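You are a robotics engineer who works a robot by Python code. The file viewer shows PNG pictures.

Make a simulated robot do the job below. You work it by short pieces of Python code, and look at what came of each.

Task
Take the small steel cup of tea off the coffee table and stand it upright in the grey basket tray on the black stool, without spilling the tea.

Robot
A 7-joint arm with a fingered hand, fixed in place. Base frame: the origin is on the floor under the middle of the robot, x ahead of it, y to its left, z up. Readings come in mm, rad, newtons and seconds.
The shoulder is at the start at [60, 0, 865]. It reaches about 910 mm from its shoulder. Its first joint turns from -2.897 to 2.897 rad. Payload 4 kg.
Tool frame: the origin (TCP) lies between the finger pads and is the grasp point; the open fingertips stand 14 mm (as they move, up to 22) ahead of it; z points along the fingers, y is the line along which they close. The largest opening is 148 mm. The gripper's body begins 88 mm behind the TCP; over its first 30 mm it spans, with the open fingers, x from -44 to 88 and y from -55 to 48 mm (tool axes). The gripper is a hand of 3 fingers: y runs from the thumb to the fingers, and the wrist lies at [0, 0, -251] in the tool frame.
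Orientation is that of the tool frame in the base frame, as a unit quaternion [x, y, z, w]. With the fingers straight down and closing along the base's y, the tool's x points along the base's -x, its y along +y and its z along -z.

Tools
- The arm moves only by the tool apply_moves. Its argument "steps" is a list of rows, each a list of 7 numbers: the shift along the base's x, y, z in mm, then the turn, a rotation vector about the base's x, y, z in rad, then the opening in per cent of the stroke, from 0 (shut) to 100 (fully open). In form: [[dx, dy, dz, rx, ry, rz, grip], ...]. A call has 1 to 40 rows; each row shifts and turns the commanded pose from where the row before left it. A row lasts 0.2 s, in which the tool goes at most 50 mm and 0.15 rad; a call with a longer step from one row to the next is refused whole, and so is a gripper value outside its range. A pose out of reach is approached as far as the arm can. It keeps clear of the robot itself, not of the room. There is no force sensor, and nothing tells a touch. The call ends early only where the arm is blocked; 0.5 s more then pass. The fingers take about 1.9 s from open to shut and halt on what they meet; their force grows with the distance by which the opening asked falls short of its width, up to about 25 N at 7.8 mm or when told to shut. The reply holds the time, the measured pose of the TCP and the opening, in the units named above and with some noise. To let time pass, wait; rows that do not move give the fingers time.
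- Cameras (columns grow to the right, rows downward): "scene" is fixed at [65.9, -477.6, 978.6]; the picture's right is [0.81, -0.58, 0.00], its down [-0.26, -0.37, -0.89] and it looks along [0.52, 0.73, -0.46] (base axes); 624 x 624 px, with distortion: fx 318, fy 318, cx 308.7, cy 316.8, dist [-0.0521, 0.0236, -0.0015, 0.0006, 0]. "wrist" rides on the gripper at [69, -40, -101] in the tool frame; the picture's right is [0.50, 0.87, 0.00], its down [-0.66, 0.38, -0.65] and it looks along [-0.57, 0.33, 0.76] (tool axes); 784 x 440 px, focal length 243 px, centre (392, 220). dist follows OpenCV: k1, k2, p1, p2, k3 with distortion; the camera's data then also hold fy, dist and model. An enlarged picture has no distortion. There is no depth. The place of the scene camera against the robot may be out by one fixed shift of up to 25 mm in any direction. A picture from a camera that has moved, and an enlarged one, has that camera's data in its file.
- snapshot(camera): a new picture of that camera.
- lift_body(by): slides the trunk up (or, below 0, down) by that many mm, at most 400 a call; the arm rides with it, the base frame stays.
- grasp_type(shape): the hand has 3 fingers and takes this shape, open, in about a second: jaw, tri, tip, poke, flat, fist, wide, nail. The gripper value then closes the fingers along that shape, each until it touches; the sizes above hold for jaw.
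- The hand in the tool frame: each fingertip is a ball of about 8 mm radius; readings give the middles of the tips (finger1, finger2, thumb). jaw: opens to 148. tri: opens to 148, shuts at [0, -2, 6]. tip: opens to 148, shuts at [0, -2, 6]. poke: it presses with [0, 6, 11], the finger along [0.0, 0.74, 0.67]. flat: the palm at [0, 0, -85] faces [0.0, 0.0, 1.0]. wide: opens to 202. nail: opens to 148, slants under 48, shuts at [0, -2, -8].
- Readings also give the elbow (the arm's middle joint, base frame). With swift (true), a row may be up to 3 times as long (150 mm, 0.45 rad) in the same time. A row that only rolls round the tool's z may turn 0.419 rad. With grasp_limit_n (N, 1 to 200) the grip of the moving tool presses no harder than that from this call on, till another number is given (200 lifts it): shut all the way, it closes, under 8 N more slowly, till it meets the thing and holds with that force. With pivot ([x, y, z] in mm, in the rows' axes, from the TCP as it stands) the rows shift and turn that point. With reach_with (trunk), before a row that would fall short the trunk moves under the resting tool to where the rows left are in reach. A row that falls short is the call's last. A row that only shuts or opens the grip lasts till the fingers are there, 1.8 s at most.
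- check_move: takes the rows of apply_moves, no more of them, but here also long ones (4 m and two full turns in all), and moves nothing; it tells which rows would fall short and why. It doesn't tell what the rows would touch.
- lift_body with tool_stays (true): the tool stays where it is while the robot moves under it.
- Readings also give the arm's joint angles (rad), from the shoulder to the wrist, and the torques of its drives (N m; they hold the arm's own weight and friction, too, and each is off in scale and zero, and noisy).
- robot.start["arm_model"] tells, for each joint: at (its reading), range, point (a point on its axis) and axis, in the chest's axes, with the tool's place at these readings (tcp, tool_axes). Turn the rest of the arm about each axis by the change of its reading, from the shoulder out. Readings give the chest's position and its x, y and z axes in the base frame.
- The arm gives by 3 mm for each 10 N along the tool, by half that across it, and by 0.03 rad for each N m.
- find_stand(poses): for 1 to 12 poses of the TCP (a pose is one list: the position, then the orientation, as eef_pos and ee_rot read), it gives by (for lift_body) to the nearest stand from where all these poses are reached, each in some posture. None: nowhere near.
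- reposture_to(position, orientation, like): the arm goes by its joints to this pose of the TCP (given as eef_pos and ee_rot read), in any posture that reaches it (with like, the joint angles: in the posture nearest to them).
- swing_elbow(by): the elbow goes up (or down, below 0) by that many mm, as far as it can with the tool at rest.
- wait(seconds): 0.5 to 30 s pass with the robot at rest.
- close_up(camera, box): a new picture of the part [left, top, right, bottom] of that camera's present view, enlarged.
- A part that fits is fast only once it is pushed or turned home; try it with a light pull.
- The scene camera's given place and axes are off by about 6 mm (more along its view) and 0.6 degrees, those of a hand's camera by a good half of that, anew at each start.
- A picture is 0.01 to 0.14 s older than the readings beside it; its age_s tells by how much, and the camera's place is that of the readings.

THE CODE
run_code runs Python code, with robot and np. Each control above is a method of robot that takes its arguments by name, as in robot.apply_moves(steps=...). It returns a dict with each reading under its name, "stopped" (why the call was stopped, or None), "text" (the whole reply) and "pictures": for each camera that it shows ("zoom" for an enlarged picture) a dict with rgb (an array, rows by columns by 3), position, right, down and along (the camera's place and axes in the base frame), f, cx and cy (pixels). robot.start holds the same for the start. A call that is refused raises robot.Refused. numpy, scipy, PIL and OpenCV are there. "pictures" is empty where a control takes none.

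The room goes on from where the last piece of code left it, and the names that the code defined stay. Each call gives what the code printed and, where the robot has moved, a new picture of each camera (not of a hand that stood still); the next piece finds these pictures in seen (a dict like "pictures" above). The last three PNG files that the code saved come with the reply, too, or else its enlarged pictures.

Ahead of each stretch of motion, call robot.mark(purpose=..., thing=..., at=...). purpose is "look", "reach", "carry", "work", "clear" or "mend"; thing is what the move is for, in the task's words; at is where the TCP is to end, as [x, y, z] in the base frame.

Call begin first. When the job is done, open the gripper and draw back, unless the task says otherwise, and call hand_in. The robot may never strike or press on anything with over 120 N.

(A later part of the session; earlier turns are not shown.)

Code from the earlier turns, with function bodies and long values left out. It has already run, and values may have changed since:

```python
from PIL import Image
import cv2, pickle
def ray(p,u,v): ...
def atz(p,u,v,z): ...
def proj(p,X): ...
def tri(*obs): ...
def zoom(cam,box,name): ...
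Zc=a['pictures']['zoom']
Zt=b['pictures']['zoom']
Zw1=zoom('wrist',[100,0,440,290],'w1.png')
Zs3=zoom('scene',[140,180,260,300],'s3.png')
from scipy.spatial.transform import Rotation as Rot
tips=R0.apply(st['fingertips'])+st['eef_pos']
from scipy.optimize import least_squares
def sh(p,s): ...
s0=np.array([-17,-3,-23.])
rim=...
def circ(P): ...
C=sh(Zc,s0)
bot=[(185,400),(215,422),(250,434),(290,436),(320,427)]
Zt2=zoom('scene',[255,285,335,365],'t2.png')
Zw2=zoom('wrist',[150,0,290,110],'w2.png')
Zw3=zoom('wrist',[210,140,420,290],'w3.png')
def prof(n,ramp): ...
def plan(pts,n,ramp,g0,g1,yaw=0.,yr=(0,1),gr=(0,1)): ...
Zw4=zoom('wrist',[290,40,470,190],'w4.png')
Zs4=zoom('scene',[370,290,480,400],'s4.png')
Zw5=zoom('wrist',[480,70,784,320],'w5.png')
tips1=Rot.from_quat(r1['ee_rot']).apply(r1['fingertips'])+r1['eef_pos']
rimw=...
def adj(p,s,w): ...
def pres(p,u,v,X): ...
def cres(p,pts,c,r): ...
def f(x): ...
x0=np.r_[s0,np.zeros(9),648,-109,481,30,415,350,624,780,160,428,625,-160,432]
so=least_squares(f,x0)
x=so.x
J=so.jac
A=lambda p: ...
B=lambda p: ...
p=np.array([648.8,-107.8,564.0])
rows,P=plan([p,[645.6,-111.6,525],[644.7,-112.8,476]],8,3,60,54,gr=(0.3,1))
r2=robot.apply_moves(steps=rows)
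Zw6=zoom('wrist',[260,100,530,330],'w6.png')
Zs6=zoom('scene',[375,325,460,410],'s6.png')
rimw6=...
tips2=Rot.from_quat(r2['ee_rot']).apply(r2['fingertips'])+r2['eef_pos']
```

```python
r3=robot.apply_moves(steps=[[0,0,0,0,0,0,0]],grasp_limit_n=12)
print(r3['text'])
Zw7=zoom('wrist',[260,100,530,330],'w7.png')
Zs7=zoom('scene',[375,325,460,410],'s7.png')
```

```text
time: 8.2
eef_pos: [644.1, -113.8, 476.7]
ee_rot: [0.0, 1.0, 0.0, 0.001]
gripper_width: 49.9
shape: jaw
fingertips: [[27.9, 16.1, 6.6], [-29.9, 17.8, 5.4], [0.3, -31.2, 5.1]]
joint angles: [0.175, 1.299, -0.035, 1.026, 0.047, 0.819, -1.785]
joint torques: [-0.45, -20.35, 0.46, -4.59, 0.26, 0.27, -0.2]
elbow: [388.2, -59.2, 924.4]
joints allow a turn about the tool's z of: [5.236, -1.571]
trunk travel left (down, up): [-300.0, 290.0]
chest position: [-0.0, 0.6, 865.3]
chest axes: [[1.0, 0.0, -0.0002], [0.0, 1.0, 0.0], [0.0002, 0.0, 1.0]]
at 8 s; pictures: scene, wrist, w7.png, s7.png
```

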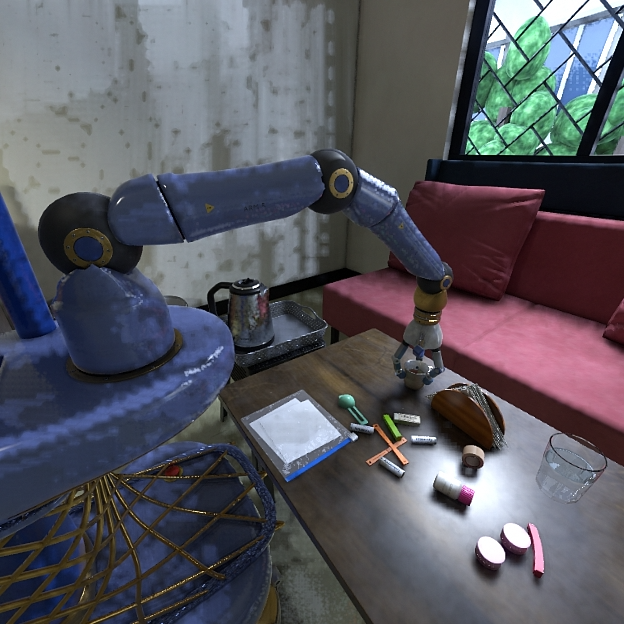

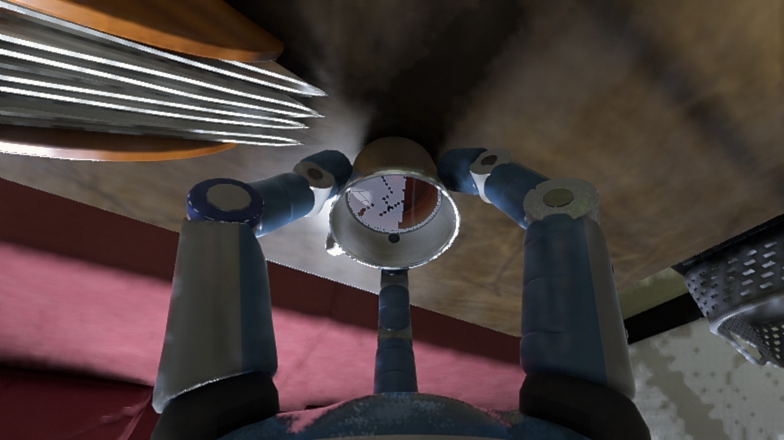

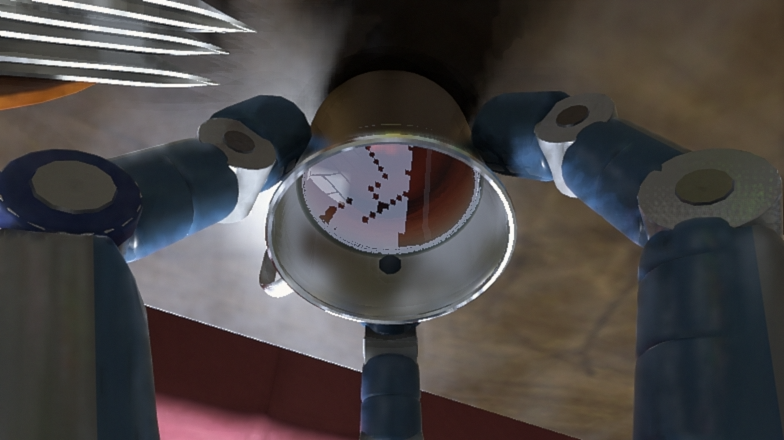

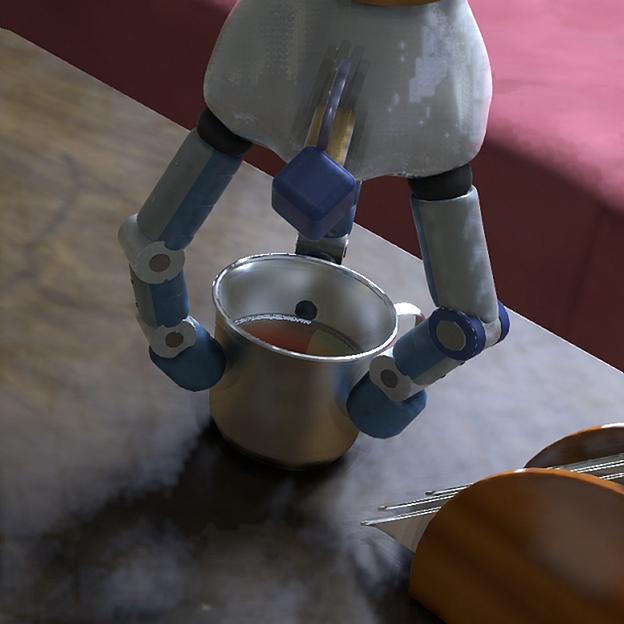

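```python
kb_s=[(157,379),(200,383),(250,378),(290,366),(320,345),(331,328)]
kb_w=[(552,386),(575,361),(610,338),(650,325),(700,320),(745,323),(780,332)]
def f2(y):
    x=y[:25]; A=lambda p:adj(p,x[0:3],x[3:6]); B=lambda p:adj(p,x[6:9],x[9:12])
    c=x[12:15]; r=x[15]; kc=y[25:28]; kr=y[28]; zr=y[29]
    e=[f(x),cres(B(Zw6),rimw6,c,r)/0.5,cres(A(Zt),kb_s,kc,kr)/1,cres(B(Zw2),kb_w,kc,kr)/1]
    for (u,v),X in zip([(156,366),(424,438)],tips2[[0,2]]): e.append(pres(A(Zs6),u,v,X)/2.5)
    # near rim line y=a+b*x at zr
    for p,pts in ((A(Zt2),[(5,516),(200,450),(400,385),(500,351)]),(B(Zw2),[(197,60),(197,250),(199,430)]),(B(Zw1),[(243,200)]),(B(Zw5),[(570,285),(670,231),(780,172)])):
        Q=np.array([atz(p,u,v,zr) for u,v in pts]); e.append((Q[:,1]-y[30]-y[31]*(Q[:,0]-500))/2)
    for p,pts in ((A(Zt2),[(120,152),(215,126)]),(B(Zw3),[(540,205),(450,340)]),(B(Zw5),[(700,399),(780,383)])):
        Q=np.array([atz(p,u,v,zr) for u,v in pts]); e.append((Q[:,1]-y[32]-y[31]*(Q[:,0]-500))/3)
    return np.concatenate(e)
y0=np.r_[x,415,350,435,70,475,205,0,455]
so=least_squares(f2,y0); y=so.x; print(y,so.cost); print(f2(y).round(1)[79:]); print(np.sqrt(np.diag(np.linalg.inv(so.jac.T@so.jac))))
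A=lambda p:adj(p,y[0:3],y[3:6]); B=lambda p:adj(p,y[6:9],y[9:12])
zr=y[29]
print('right rim',[atz(A(Zt2),u,v,zr).round() for u,v in [(320,135),(355,160),(500,255),(550,292)]])
for z in (410,420,430,440):
    print(z,'kettle foot',[round(np.linalg.norm(atz(A(Zt),u,v,z)[:2]-y[25:27])) for u,v in [(160,400),(200,405),(300,385),(325,367)]],'floor far',[atz(A(Zt2),u,v,z).round() for u,v in [(135,258),(240,230)]],'near',[atz(B(Zw2),u,v,z).round() for u,v in [(403,85),(372,365)]], circ(np.array([atz(A(Zc),u,v,z) for u,v in bot])))
for z in (590,600,610): print('spout',atz(A(Zt),305,128,z).round())
```

```text
[  -6.495   -6.637  -23.105    0.002   -0.002    0.011   -0.495    0.105   -0.499    0.004    0.005   -0.001  641.666 -113.901  493.501   29.636  415.791
  350.21   624.555  771.749  156.96   435.338  617.62  -163.776  446.53   410.28   357.125  443.485   80.47   472.36   205.128   -0.022  460.126] 42.38124678190551
[ 0.6  0.8  0.3 -0.2 -0.4 -1.  -0.5 -0.3 -0.4 -1.7 -1.9 -0.1  0.8  1.  -0.4  0.4  0.3 -0.4  0.1 -0.   0.3 -0.1 -0.3 -0.1  0.1 -0.   0.2  1.1 -0.7  0.6  0.2
  0.7  0.7 -0.4 -0.  -0.4 -0.2 -0.5 -0.3  0.2  0.4 -0.   0.3  0.8 -0.8 -0.3  0.3  0.6 -4.1  4.2]
[ 4.989  2.907  3.765  0.003  0.004  0.005  1.688  1.441  1.46   0.002  0.003  0.005  1.802  1.476  1.586  0.172  4.338  4.116  3.934 13.925 16.107 12.862
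  2.099  1.637  2.438  1.571  2.337  1.714  1.803  1.464  1.909  0.01   2.79 ]
right rim [array([631., 420., 472.]), array([629., 387., 472.]), array([627., 271., 472.]), array([624., 232., 472.])]
410 kettle foot [62, 56, 66, 74] floor far [array([553., 466., 410.]), array([611., 463., 410.])] near [array([336., 221., 410.]), array([419., 220., 410.])] (array([677.402, -90.562]), np.float64(24.20060082597272), np.float64(0.04549731975419522))
420 kettle foot [73, 71, 76, 79] floor far [array([544., 449., 420.]), array([601., 446., 420.])] near [array([333., 226., 420.]), array([414., 224., 420.])] (array([666.073, -97.779]), np.float64(23.7569559411571), np.float64(0.044663263884000375))
430 kettle foot [86, 86, 88, 87] floor far [array([535., 431., 430.]), array([590., 429., 430.])] near [array([330., 230., 430.]), array([409., 229., 430.])] (array([ 654.744, -104.995]), np.float64(23.313311056347228), np.float64(0.043829208013817754))
440 kettle foot [99, 102, 101, 97] floor far [array([526., 414., 440.]), array([580., 411., 440.])] near [array([327., 234., 440.]), array([403., 233., 440.])] (array([ 643.415, -112.212]), np.float64(22.869666171542818), np.float64(0.04299515214363992))
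spout [476. 334. 590.]
spout [465. 312. 600.]
spout [453. 290. 610.]
at 8 s; pictures: none, as the robot has not moved
```

```python
p=np.array([644.1,-113.8,476.7])
rows,P=plan([p,[644,-113,496],[638,-85,530],[610,40,553],[565,225,553],[548,295,535]],24,6,0,0,yaw=1.0,yr=(0.08,0.95))
print(np.round(rows,2)); print(P.round())
ck=robot.check_move(steps=rows); print(ck['text'])
if 'every row is in reach' in ck['text']:
    robot.mark(purpose='carry',thing='small steel cup of tea',at=[548,295,461])
    r4=robot.apply_moves(steps=rows)
    print(r4['text'])
    Zw8=zoom('wrist',[260,100,530,330],'w8.png')
    Zs8=zoom('scene',[240,255,345,360],'s8.png')
```

```text
[[-0.    0.    1.28  0.    0.    0.    0.  ]
 [-0.01  0.06  3.99  0.    0.    0.    0.  ]
 [-0.05  0.42  9.6   0.    0.    0.    0.  ]
 [-0.77  3.93 15.22  0.    0.    0.    0.  ]
 [-2.95 13.69 16.23  0.    0.    0.    0.  ]
 [-4.71 21.64 11.3   0.    0.    0.02  0.  ]
 [-5.26 23.92  7.21  0.    0.    0.04  0.  ]
 [-5.42 24.39  5.27  0.    0.    0.06  0.  ]
 [-5.54 24.66  3.67  0.    0.    0.07  0.  ]
 [-5.65 24.81  2.11  0.    0.    0.08  0.  ]
 [-5.77 24.87  0.43  0.    0.    0.09  0.  ]
 [-5.89 24.85  0.    0.    0.    0.09  0.  ]
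 [-5.99 24.83  0.    0.    0.    0.1   0.  ]
 [-6.06 24.81  0.    0.    0.    0.09  0.  ]
 [-6.1  24.8   0.    0.    0.    0.09  0.  ]
 [-6.12 24.8   0.    0.    0.    0.08  0.  ]
 [-6.11 24.8   0.    0.    0.    0.07  0.  ]
 [-6.07 24.81  0.    0.    0.    0.05  0.  ]
 [-5.87 24.15 -2.49  0.    0.    0.03  0.  ]
 [-4.9  20.19 -5.67  0.    0.    0.01  0.  ]
 [-3.56 14.67 -5.08  0.    0.    0.    0.  ]
 [-2.14  8.83 -3.1   0.    0.    0.    0.  ]
 [-0.89  3.68 -1.25  0.    0.    0.    0.  ]
 [-0.29  1.18 -0.39  0.    0.    0.    0.  ]]
[[ 644. -114.  477.]
 [ 644. -114.  478.]
 [ 644. -114.  482.]
 [ 644. -113.  492.]
 [ 643. -109.  507.]
 [ 640.  -96.  523.]
 [ 636.  -74.  534.]
 [ 630.  -50.  542.]
 [ 625.  -26.  547.]
 [ 619.   -1.  550.]
 [ 614.   24.  553.]
 [ 608.   49.  553.]
 [ 602.   73.  553.]
 [ 596.   98.  553.]
 [ 590.  123.  553.]
 [ 584.  148.  553.]
 [ 578.  173.  553.]
 [ 572.  197.  553.]
 [ 566.  222.  553.]
 [ 560.  246.  551.]
 [ 555.  267.  545.]
 [ 551.  281.  540.]
 [ 549.  290.  537.]
 [ 548.  294.  535.]
 [ 548.  295.  535.]]
every row is in reach
fingertips at the last pose, as now bent (base frame): [[519.0, 280.0, 529.0], [549.0, 330.0, 529.0], [575.0, 278.0, 529.0]]
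time: 13.5
eef_pos: [546.4, 294.0, 532.6]
ee_rot: [-0.48, 0.877, 0.0, 0.002]
gripper_width: 49.9
shape: jaw
fingertips: [[27.7, 15.6, 5.0], [-28.9, 16.8, 5.9], [0.3, -31.2, 5.1]]
joint angles: [-0.452, 1.093, 0.157, 1.276, -0.199, 0.782, -1.908]
joint torques: [-0.16, -20.48, 1.8, -3.18, 0.22, 0.17, -0.22]
elbow: [341.1, 144.6, 986.5]
joints allow a turn about the tool's z of: [5.585, -1.396]
trunk travel left (down, up): [-300.0, 290.0]
chest position: [0.9, 0.6, 863.1]
chest axes: [[1.0, 0.0, -0.0002], [0.0, 1.0, -0.0002], [0.0002, 0.0002, 1.0]]
at 14 s; pictures: scene, wrist, w8.png, s8.png
```

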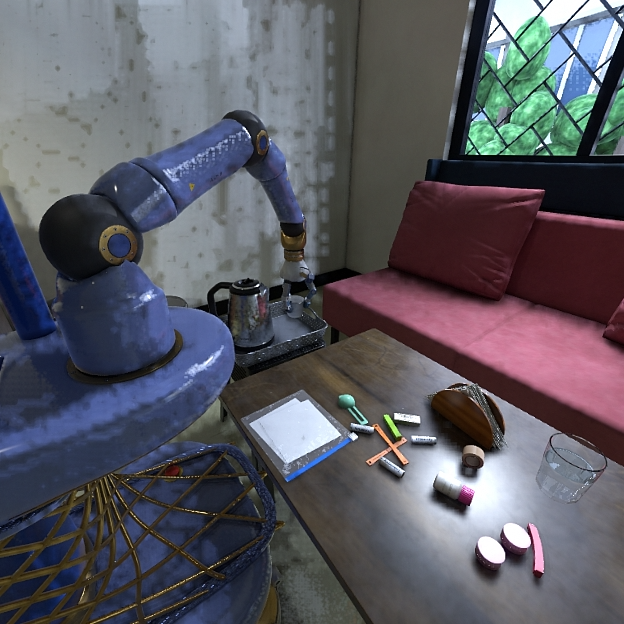

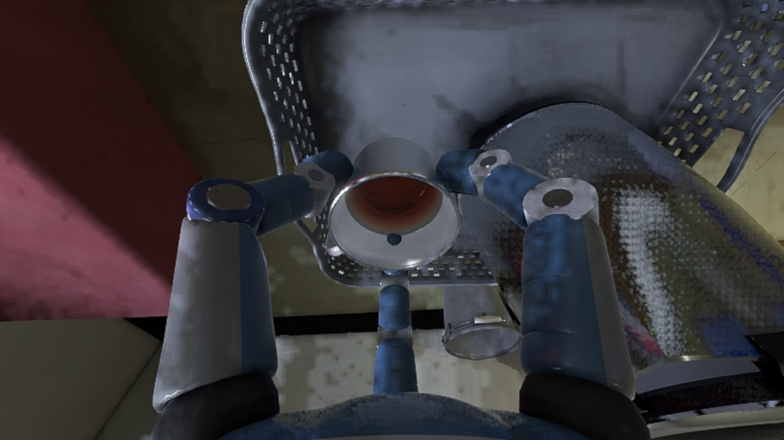

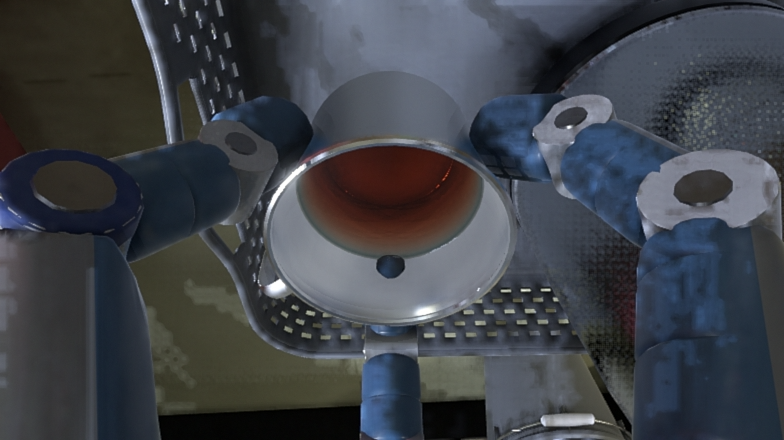

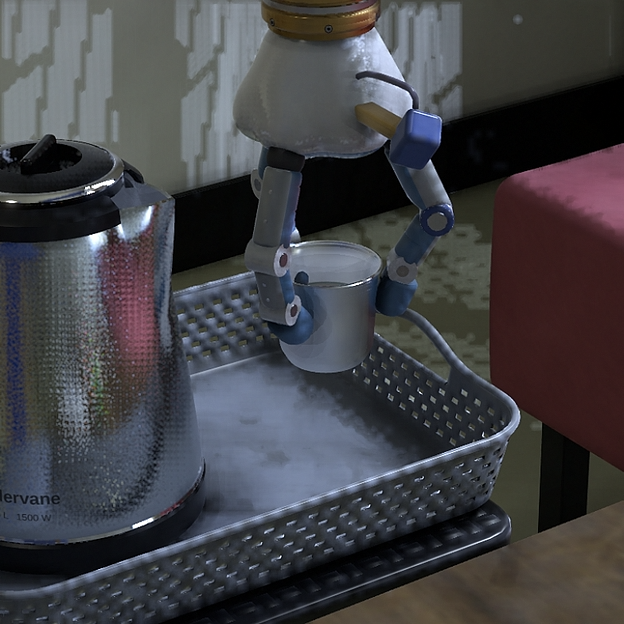

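```python
W4=seen['wrist']; print({k:v for k,v in W4.items() if k!='rgb'})
Zw9=zoom('wrist',[440,60,680,195],'w9.png')
Zw10=zoom('wrist',[230,0,470,135],'w10.png')
Zs9=zoom('scene',[228,322,282,362],'s9.png')
```

```text
{'position': array([542.7, 214.9, 634.4]), 'right': array([-0.999,  0.046, -0.004]), 'down': array([0.032, 0.754, 0.656]), 'along': array([ 0.033,  0.656, -0.754]), 'f': 242.6, 'cx': 392.0, 'cy': 220.0, 'age_s': 0.024}
at 14 s; pictures: w9.png, w10.png, s9.png
```

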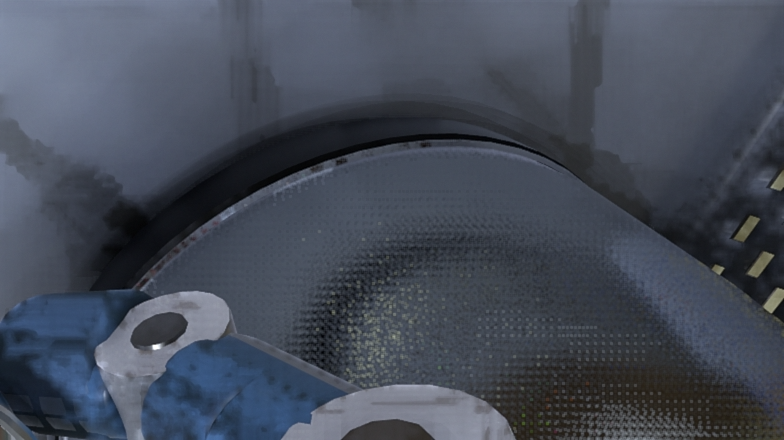

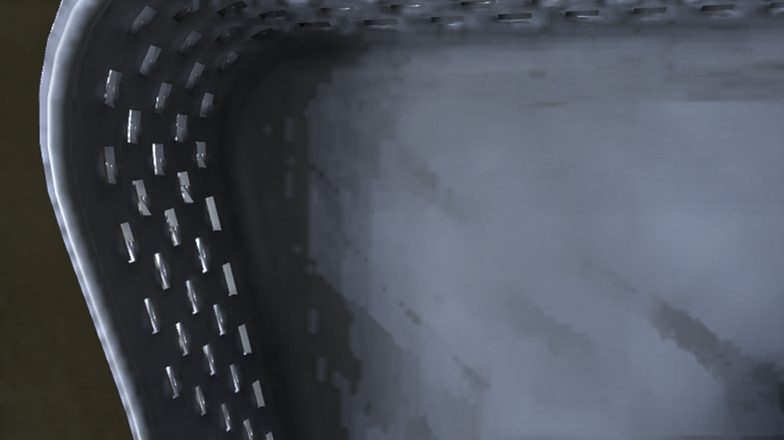

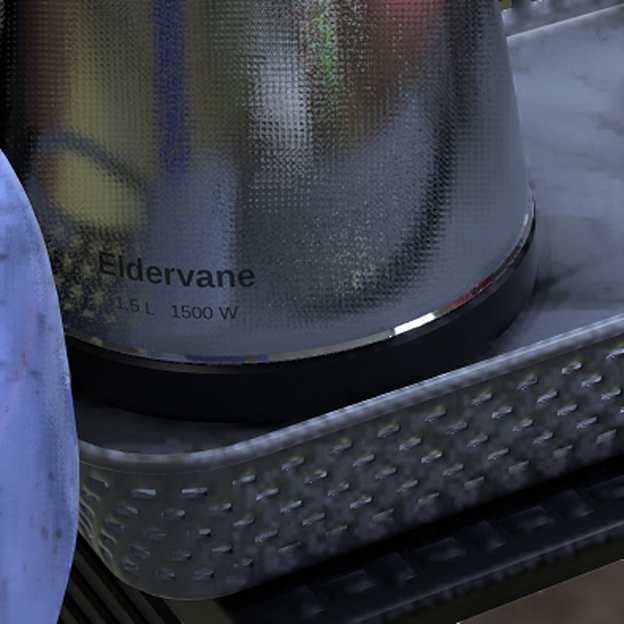

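```python
def adjc(p,s,w):
    M=np.c_[p['right'],p['down'],p['along']]; return adj(p,M@s,M@w)
ks=[(68,338),(110,353),(170,364),(240,366),(310,359),(380,342),(440,319),(490,288),(520,255),(534,220)]
fs=[(80,400),(130,413),(190,421),(260,423),(500,340),(525,310),(537,280)]
kw9=[(133,286),(170,245),(220,213),(280,180),(340,156),(400,143),(450,139),(500,144),(550,161)]
fw9=[(95,285),(130,240),(180,198),(240,155),(300,130),(360,119),(420,118)]
kw2=[(550,385),(573,359),(608,336),(650,323),(700,318),(745,321),(780,329)]
rim8=[(305,243),(330,241),(358,246),(377,256),(381,268),(368,280),(340,285),(312,283)]
bot8=[(295,364),(310,371),(332,373),(352,368)]
R3=Rot.from_quat(r3['ee_rot']); R4=Rot.from_quat(r4['ee_rot'])
mv=lambda X:R4.apply(R3.inv().apply(X-np.array(r3['eef_pos'])))+r4['eef_pos']
tips4=R4.apply(r4['fingertips'])+r4['eef_pos']
def f3(y):
    A=lambda p:adj(p,y[0:3],y[3:6]); B=lambda p:adjc(p,y[6:9],y[9:12])
    c=y[12:15]; r=y[15]; kn=y[16:19]; tc=y[19:22]; nt=y[22:25]; kc=y[25:28]; kr=y[28]; zf=y[29]; rf=y[30]; zb=y[31]; rb=y[32]
    e=[y[0:3]/15,y[3:6]/0.008,y[6:9]/2.5,y[9:12]/0.005]
    for (u,v),X in zip([(170,470),(414,427),(369,508)],tips): e.append(pres(A(Zs3),u,v,X)/2.5)
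    for (u,v),X in zip([(161,303),(302,237),(400,353)],tips1): e.append(pres(A(Zs4),u,v,X)/2.5)
    for (u,v),X in zip([(156,366),(424,438)],tips2[[0,2]]): e.append(pres(A(Zs6),u,v,X)/2.5)
    e+= [cres(A(Zc),rim,c,r)/0.7,cres(B(Zw4),rimw,c,r)/0.7,cres(B(Zw6),rimw6,c,r)/0.7]
    e+= [pres(A(Zt),212,90,kn)/4,pres(B(Zw1),360,362,kn)/4,pres(A(Zs4),20,217,tc)/4,pres(B(Zw5),280,364,tc)/4,pres(A(Zc),351,501,nt),pres(B(Zw4),295,44,nt)]
    e+= [cres(A(Zs9),ks,kc,kr),cres(B(Zw9),kw9,kc,kr),cres(B(Zw2),kw2,kc,kr)]
    cf=np.r_[kc[:2],zf]; e+=[cres(A(Zs9),fs,cf,rf),cres(B(Zw9),fw9,cf,rf)/1.5,[(rf-kr)/2]]
    cb=np.r_[c[:2],zb]; e+=[cres(A(Zc),bot,cb,rb)/0.7,cres(A(Zs8),bot8,mv(cb),rb),cres(A(Zs8),rim8,mv(c),r)]
    return np.concatenate(e)
y0=np.r_[y[:6],np.zeros(6),y[12:29],425,80,441,23]
so=least_squares(f3,y0); y3=so.x; print(y3,so.cost); print(f3(y3).round(1)); print(np.sqrt(np.diag(np.linalg.inv(so.jac.T@so.jac))))
A=lambda p:adj(p,y3[0:3],y3[3:6]); B=lambda p:adjc(p,y3[6:9],y3[9:12])
print('floor z',y3[29],'cup bottom z on table',y3[31],'TCP to set',476.7+y3[29]-y3[31])
print('rim right',[atz(B(Zw10),u,v,472).round() for u,v in [(52,130),(85,280),(135,430)]],'floor edge',[atz(B(Zw10),u,v,y3[29]).round() for u,v in [(240,130),(275,330),(400,40),(700,35)]])
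```

```text
[  -6.217   -5.913  -14.313   -0.007    0.002    0.013   -0.699    0.39     1.145    0.001    0.002    0.004  643.887 -113.972  493.173   29.7    415.195
  350.067  624.721  779.041  163.572  428.865  620.069 -164.148  445.641  411.166  351.541  439.164   76.245  421.483   76.768  439.454   21.87 ] 22.97598906928386
[-0.4 -0.4 -1.  -0.9  0.3  1.6 -0.3  0.2  0.5  0.1  0.5  0.9  0.5 -0.1 -0.   0.   0.   0.   0.2  0.   0.2  0.3 -0.5 -0.1 -0.4 -0.2 -0.8 -1.1  1.1 -0.7  0.8
 -0.3  0.6 -0.3  1.2  0.4 -0.8 -0.8 -0.7 -0.3  0.3  0.5  0.3  0.  -0.7 -1.1 -0.5  0.1  0.1 -0.2 -0.2 -0.3 -0.8 -0.7 -0.3  1.   1.3  1.   0.8  0.5  0.8  0.9
  0.8  0.3  0.3  0.  -0.1  0.3  0.5  0.1 -0.2 -0.4 -0.8 -0.4 -0.2 -0.4 -1.3 -1.4 -0.2  0.4  0.6  0.   0.   0.  -0.  -0.  -0.  -0.  -0.  -0.1  0.   0.   0.1
 -0.2  0.3 -0.1  0.2 -0.3  0.1  0.6  0.3  0.1  0.  -0.  -0.  -0.3 -0.5 -0.3  0.   0.6 -0.5  0.4  0.3  0.   0.1 -0.1 -0.1 -0.1  0.5  0.2  0.1  0.3  0.2 -0.5
 -1.  -0.1  0.4  0.4 -0.1 -0.8 -0.4  0.1  0.9  0.4  0.4 -0.6 -0.6 -0.1  0.2  0.3 -0.5  0.2  0.5  0.5 -0.1  0.  -0.5 -0.6  0.1 -0.2 -0.2  0.6  1.   0.2 -0.3
  0.8  1.9]
[ 4.717  3.045  4.093  0.004  0.004  0.005  1.096  0.934  1.525  0.003  0.003  0.003  1.034  0.861  1.233  0.18   4.199  3.89   3.911 13.758 16.238 12.949
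  1.515  1.167  2.145  0.759  1.244  1.399  1.108  1.753  1.276  1.675  1.239]
floor z 421.48280474750965 cup bottom z on table 439.45356779678133 TCP to set 458.7292369507283
rim right [array([622., 225., 472.]), array([626., 247., 472.]), array([627., 274., 472.])] floor edge [array([606., 229., 421.]), array([609., 269., 421.]), array([570., 216., 421.]), array([509., 218., 421.])]
at 14 s; pictures: none, as the robot has not moved
```

```python
d=[2,8,14,16,14,10,6,3,1.5,0.5]
print(sum(d))
rows=[[0,0,-k,0,0,0,0] for k in d]
robot.mark(purpose='carry',thing='small steel cup of tea',at=[546,294,458])
r5=robot.apply_moves(steps=rows)
print(r5['text'])
Zw11=zoom('wrist',[260,100,530,330],'w11.png')
Zs11=zoom('scene',[260,290,330,360],'s11.png')
```

```text
75.0
time: 15.8
eef_pos: [547.6, 294.5, 457.5]
ee_rot: [-0.48, 0.877, -0.001, 0.002]
gripper_width: 50.0
shape: jaw
fingertips: [[27.7, 15.6, 5.0], [-29.1, 17.8, 6.0], [-0.1, -31.3, 5.9]]
joint angles: [-0.459, 1.265, 0.15, 1.178, -0.22, 0.712, -1.901]
joint torques: [-0.9, -20.44, 1.52, -3.41, 0.29, 0.21, -0.15]
elbow: [354.3, 151.4, 927.4]
joints allow a turn about the tool's z of: [5.585, -1.396]
trunk travel left (down, up): [-300.0, 290.0]
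chest position: [0.9, 0.6, 863.1]
chest axes: [[1.0, 0.0, -0.0002], [0.0, 1.0, -0.0002], [0.0002, 0.0002, 1.0]]
at 16 s; pictures: scene, wrist, w11.png, s11.png
```

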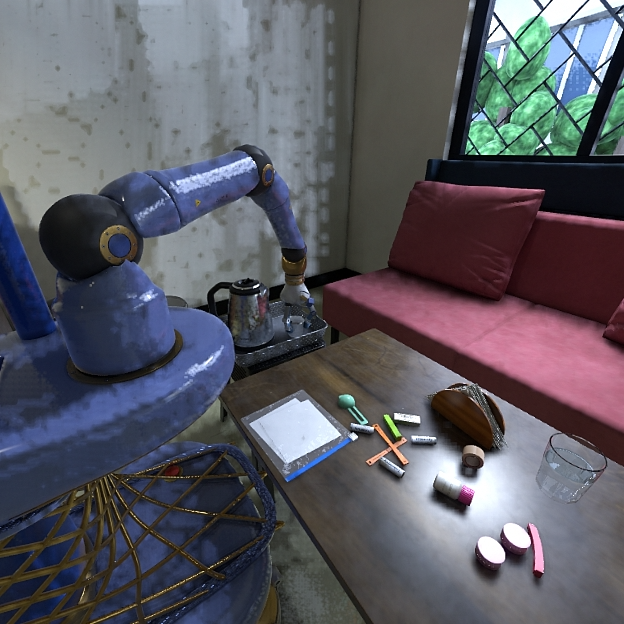

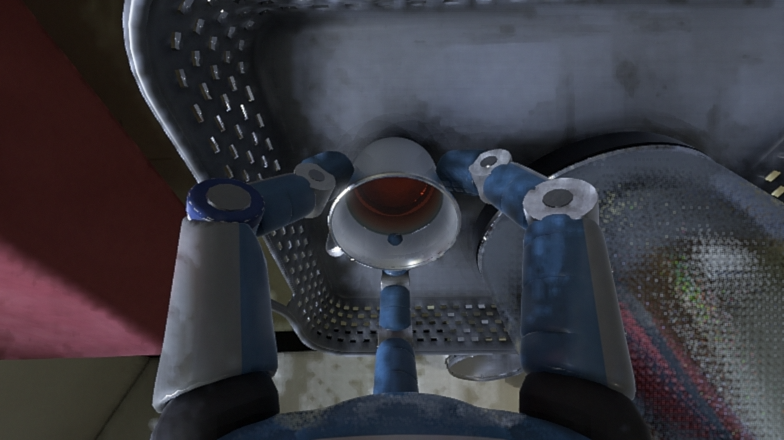

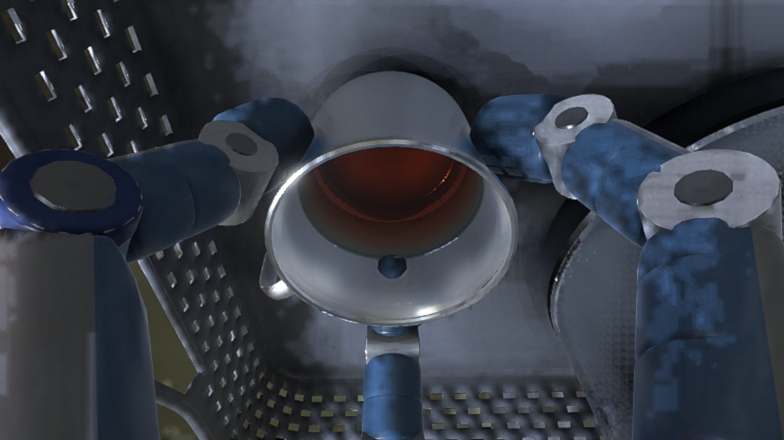

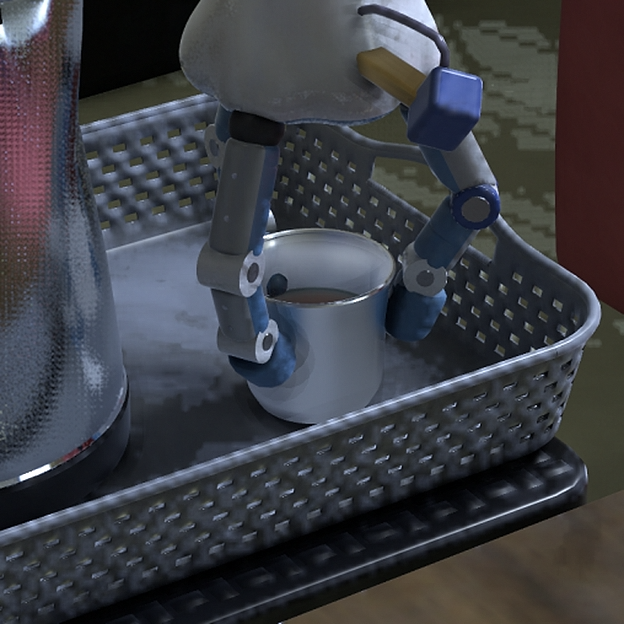

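```python
W5=seen['wrist']; print({k:v for k,v in W5.items() if k!='rgb'})
Zw12=zoom('wrist',[480,90,720,225],'w12.png')
Zw13=zoom('wrist',[330,100,460,180],'w13.png')
def samp(p,X):
    uv=proj(p,X.reshape(-1,3)).reshape(*X.shape[:2],2).astype(np.float32)
    return cv2.remap(cv2.cvtColor(p['rgb'],cv2.COLOR_RGB2GRAY).astype(np.float32),uv[...,0],uv[...,1],cv2.INTER_CUBIC)
gx,gy=np.meshgrid(np.arange(400,640,.5),np.arange(310,205,-.5))
ims=[]
for p in (W4,W5):
    ims.append(samp(B(p),np.dstack([gx,gy,np.full(gx.shape,421.5)])))
im=np.vstack(ims); im=np.clip(im*2,0,255).astype(np.uint8)
Image.fromarray(cv2.resize(im,None,fx=2,fy=2,interpolation=cv2.INTER_CUBIC)).save('floor.png')
# shift of the cup in the hand
for nm,(ya,yb,xa,xb) in dict(rimfar=(290,335,300,480),rimnear=(125,175,300,480),handle=(260,305,255,300),palm=(130,240,640,784)).items():
    g=lambda z:cv2.cvtColor(z['rgb'],cv2.COLOR_RGB2GRAY).astype(np.float32)[ya:yb,xa:xb]
    try: print(nm,cv2.findTransformECC(g(Zw8),g(Zw11),np.eye(2,3,dtype=np.float32),cv2.MOTION_TRANSLATION)[1][:,2])
    except Exception as e: print(nm,'fail')
```

```text
{'position': array([542.6, 215.8, 559.8]), 'right': array([-0.999,  0.043, -0.002]), 'down': array([0.032, 0.754, 0.656]), 'along': array([ 0.029,  0.655, -0.755]), 'f': 242.6, 'cx': 392.0, 'cy': 220.0, 'age_s': 0.027}
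rimfar [0.683 0.515]
rimnear [1.467 1.195]
handle [2.225 1.222]
palm [0.439 0.185]
at 16 s; pictures: w12.png, w13.png, floor.png
```

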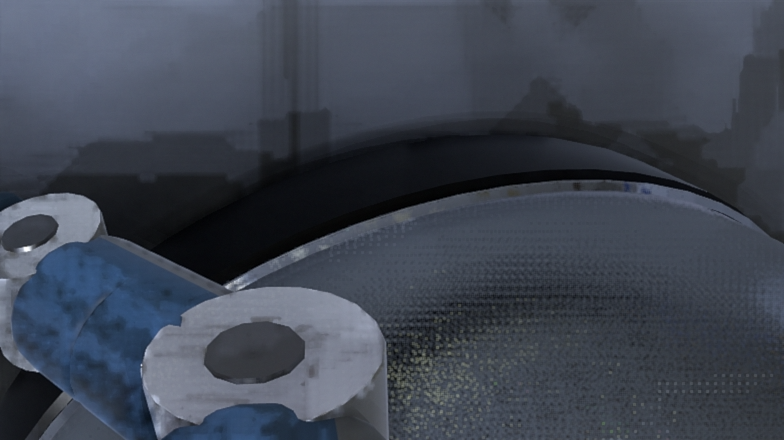

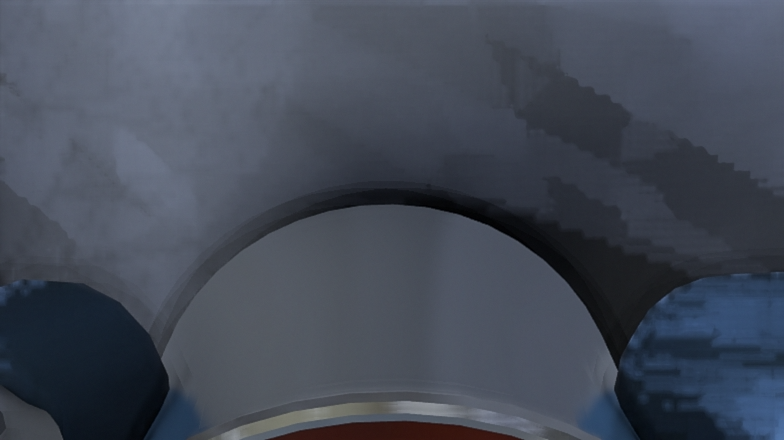

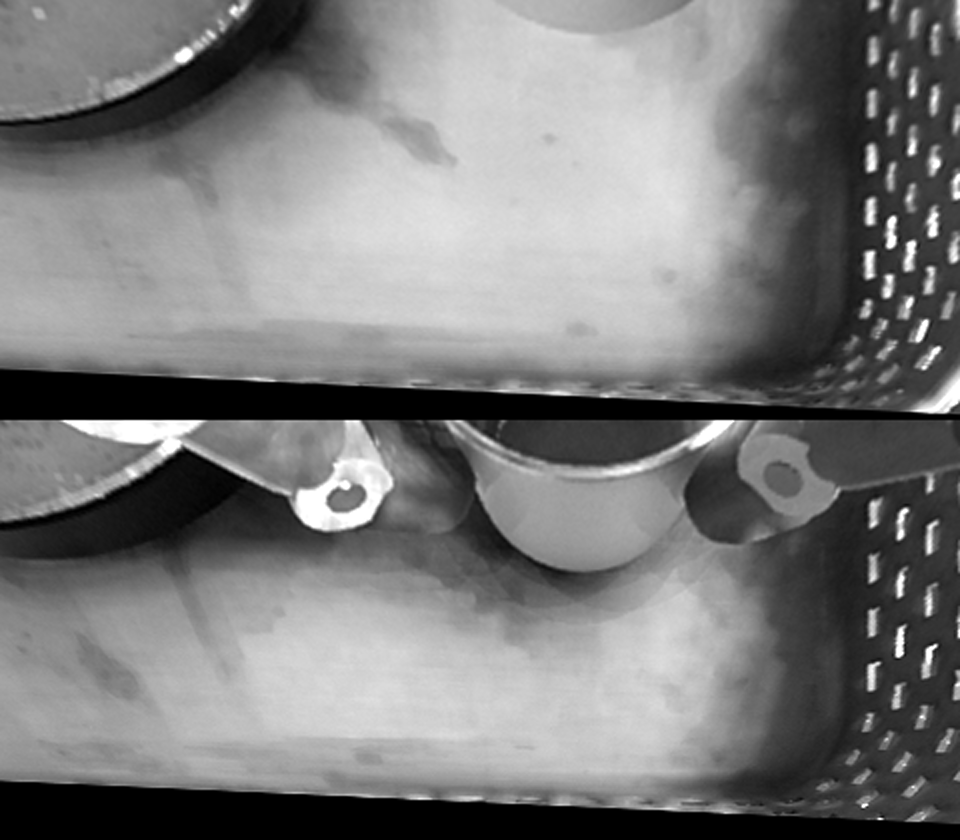

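```python
kw12=[(225,285),(280,254),(340,228),(400,208),(460,193),(520,183),(580,179),(640,182),(700,194)]
fw12=[(160,247),(210,214),(270,180),(330,157),(390,142),(450,134),(510,132),(560,137)]
kw11=[(560,262),(552,290),(550,310),(700,143),(740,124),(780,108)]
bot11=[(262,398),(280,414),(300,421)]
rim11=[(280,231),(310,229),(345,234),(378,247),(394,265),(388,284),(360,298),(320,304),(285,302)]
R5=Rot.from_quat(r5['ee_rot']); mv5=lambda X:R5.apply(R3.inv().apply(X-np.array(r3['eef_pos'])))+r5['eef_pos']
def f4(y):
    A=lambda p:adj(p,y[0:3],y[3:6]); B=lambda p:adjc(p,y[6:9],y[9:12])
    c=y[12:15]; r=y[15];kc=y[25:28]; kr=y[28]; zf=y[29]; rf=y[30]; cf=np.r_[kc[:2],zf]
    return np.concatenate([f3(y),cres(B(Zw12),kw12,kc,kr),cres(B(Zw11),kw11,kc,kr),cres(B(Zw12),fw12,cf,rf),cres(A(Zs11),rim11,mv5(c),r)])
so=least_squares(f4,y3); y4=so.x; print(y4,so.cost); print(f4(y4).round(1)[-32:]); print(np.sqrt(np.diag(np.linalg.inv(so.jac.T@so.jac)))[25:])
print('TCP to set',476.7+y4[29]-y4[31])
for z in (Zw6,Zw7,Zw8,Zw11):
    g=cv2.cvtColor(z['rgb'],cv2.COLOR_RGB2GRAY).astype(float)
    col=g[:,384:398].mean(1); d=np.abs(np.gradient(col))
    out=[]
    for a_,b_ in((62,80),(315,332)):
        i=a_+np.argmax(d[a_:b_]); w=d[i-2:i+3]; out.append(round(float((w*np.arange(i-2,i+3)).sum()/w.sum()),2))
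    print(out)
```

```text
[  -6.749   -3.928  -10.19    -0.011    0.006    0.01    -1.021    0.099    2.24    -0.       0.003    0.002  644.337 -114.043  492.714   29.607  415.63
  350.368  624.486  778.484  162.245  428.576  620.847 -164.141  444.7    411.284  350.794  439.01    75.23   421.218   76.036  438.816   22.008] 33.616421073103574
[ 0.6  0.2  0.1  0.1  0.1  0.1  0.2  0.2  0.1 -0.1  0.7  0.7  1.2  1.1  0.7  1.1  0.5 -0.4 -0.5 -0.3  0.1  0.3  0.5 -1.5 -0.6  0.6  1.3  1.   0.2  0.7  1.
  0.8]
[0.704 1.092 1.262 0.679 1.551 0.93  1.611 1.249]
TCP to set 459.1020118368261
[70.47, 323.75]
[69.99, 323.9]
[70.55, 322.69]
[70.84, 323.18]
at 16 s; pictures: none, as the robot has not moved
```

```python
robot.mark(purpose='clear',thing='small steel cup of tea',at=[558,265,630])
op=[[0,0,0,0,0,0,54]]
rows,P=plan([[547.6,294.5,457.5],[547.6,294.5,520],[558,265,630]],9,3,54,80,gr=(0.45,1))
print(np.round(rows,1))
r6=robot.apply_moves(steps=op+rows)
print(r6['text'])
Zw14=zoom('wrist',[280,40,520,220],'w14.png')
Zs14=zoom('scene',[260,290,330,360],'s14.png')
```

```text
[[ 0.   0.   2.2  0.   0.   0.  54. ]
 [ 0.   0.  14.8  0.   0.   0.  54. ]
 [ 0.   0.  27.4  0.   0.   0.  54. ]
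 [ 0.1 -0.4 29.6  0.   0.   0.  54. ]
 [ 1.6 -4.4 29.2  0.   0.   0.  57.8]
 [ 2.9 -8.1 28.3  0.   0.   0.  68.8]
 [ 3.4 -9.8 25.4  0.   0.   0.  77.9]
 [ 2.1 -5.9 13.5  0.   0.   0.  80. ]
 [ 0.3 -0.9  2.   0.   0.   0.  80. ]]
time: 19.3
eef_pos: [556.9, 266.5, 631.7]
ee_rot: [-0.48, 0.877, 0.0, 0.002]
gripper_width: 116.1
shape: jaw
fingertips: [[58.1, 33.0, 5.6], [-58.0, 32.9, 6.3], [0.4, -67.3, 5.7]]
joint angles: [-0.382, 0.892, 0.18, 1.333, -0.173, 0.929, -1.974]
joint torques: [-0.75, -17.94, 1.76, -4.54, 0.24, 0.34, -0.17]
elbow: [323.2, 110.4, 1045.1]
joints allow a turn about the tool's z of: [5.585, -1.396]
trunk travel left (down, up): [-300.0, 290.0]
chest position: [0.0, -0.5, 863.1]
chest axes: [[1.0, 0.0, -0.0001], [0.0, 1.0, -0.0002], [0.0001, 0.0002, 1.0]]
at 19 s; pictures: scene, wrist, w14.png, s14.png
```

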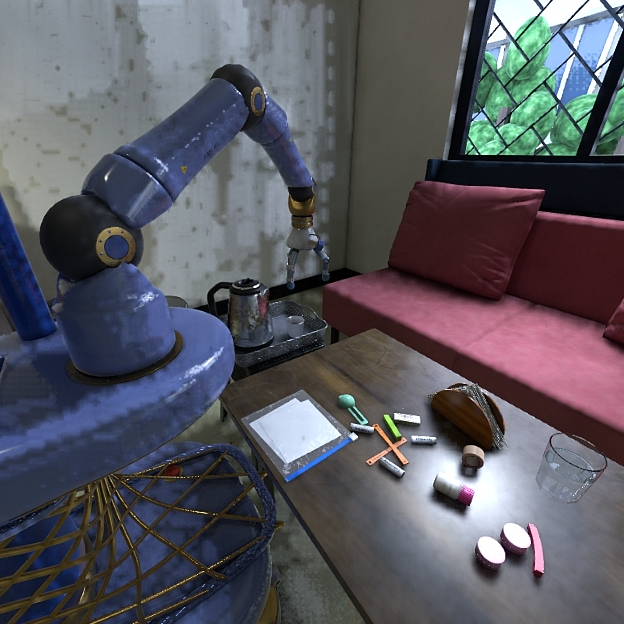

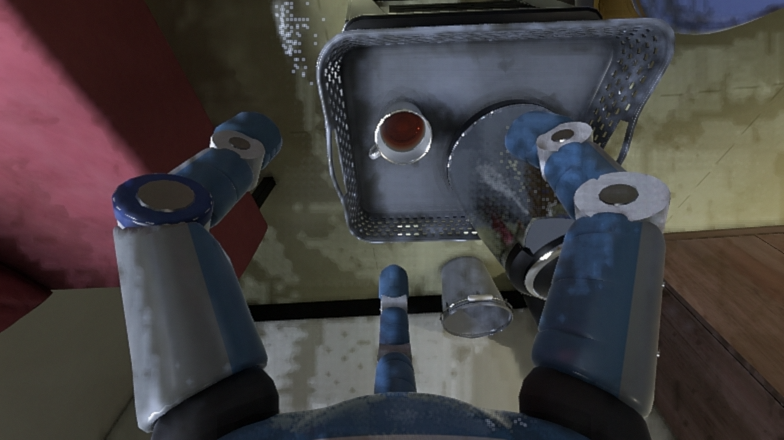

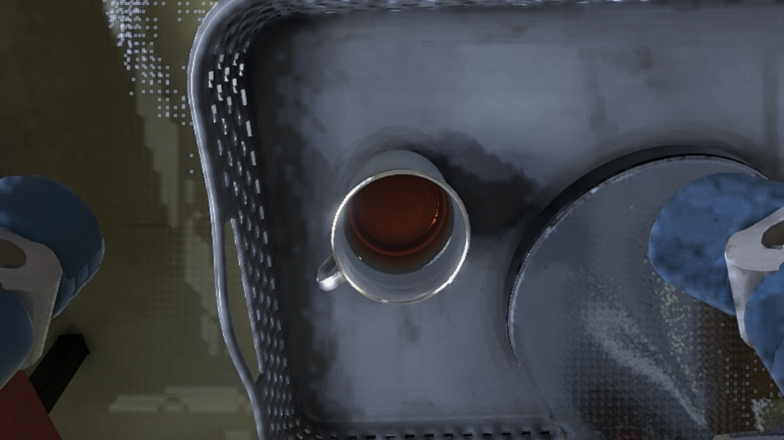

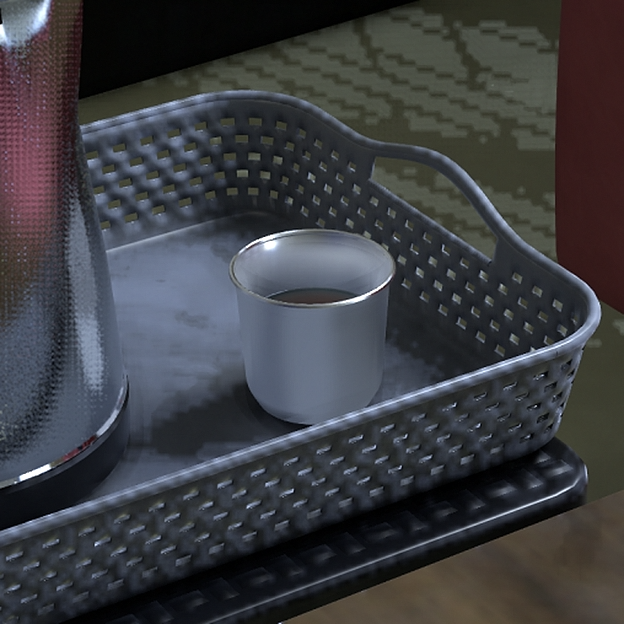

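Request:
hand_in()

```text
Handed in.
```

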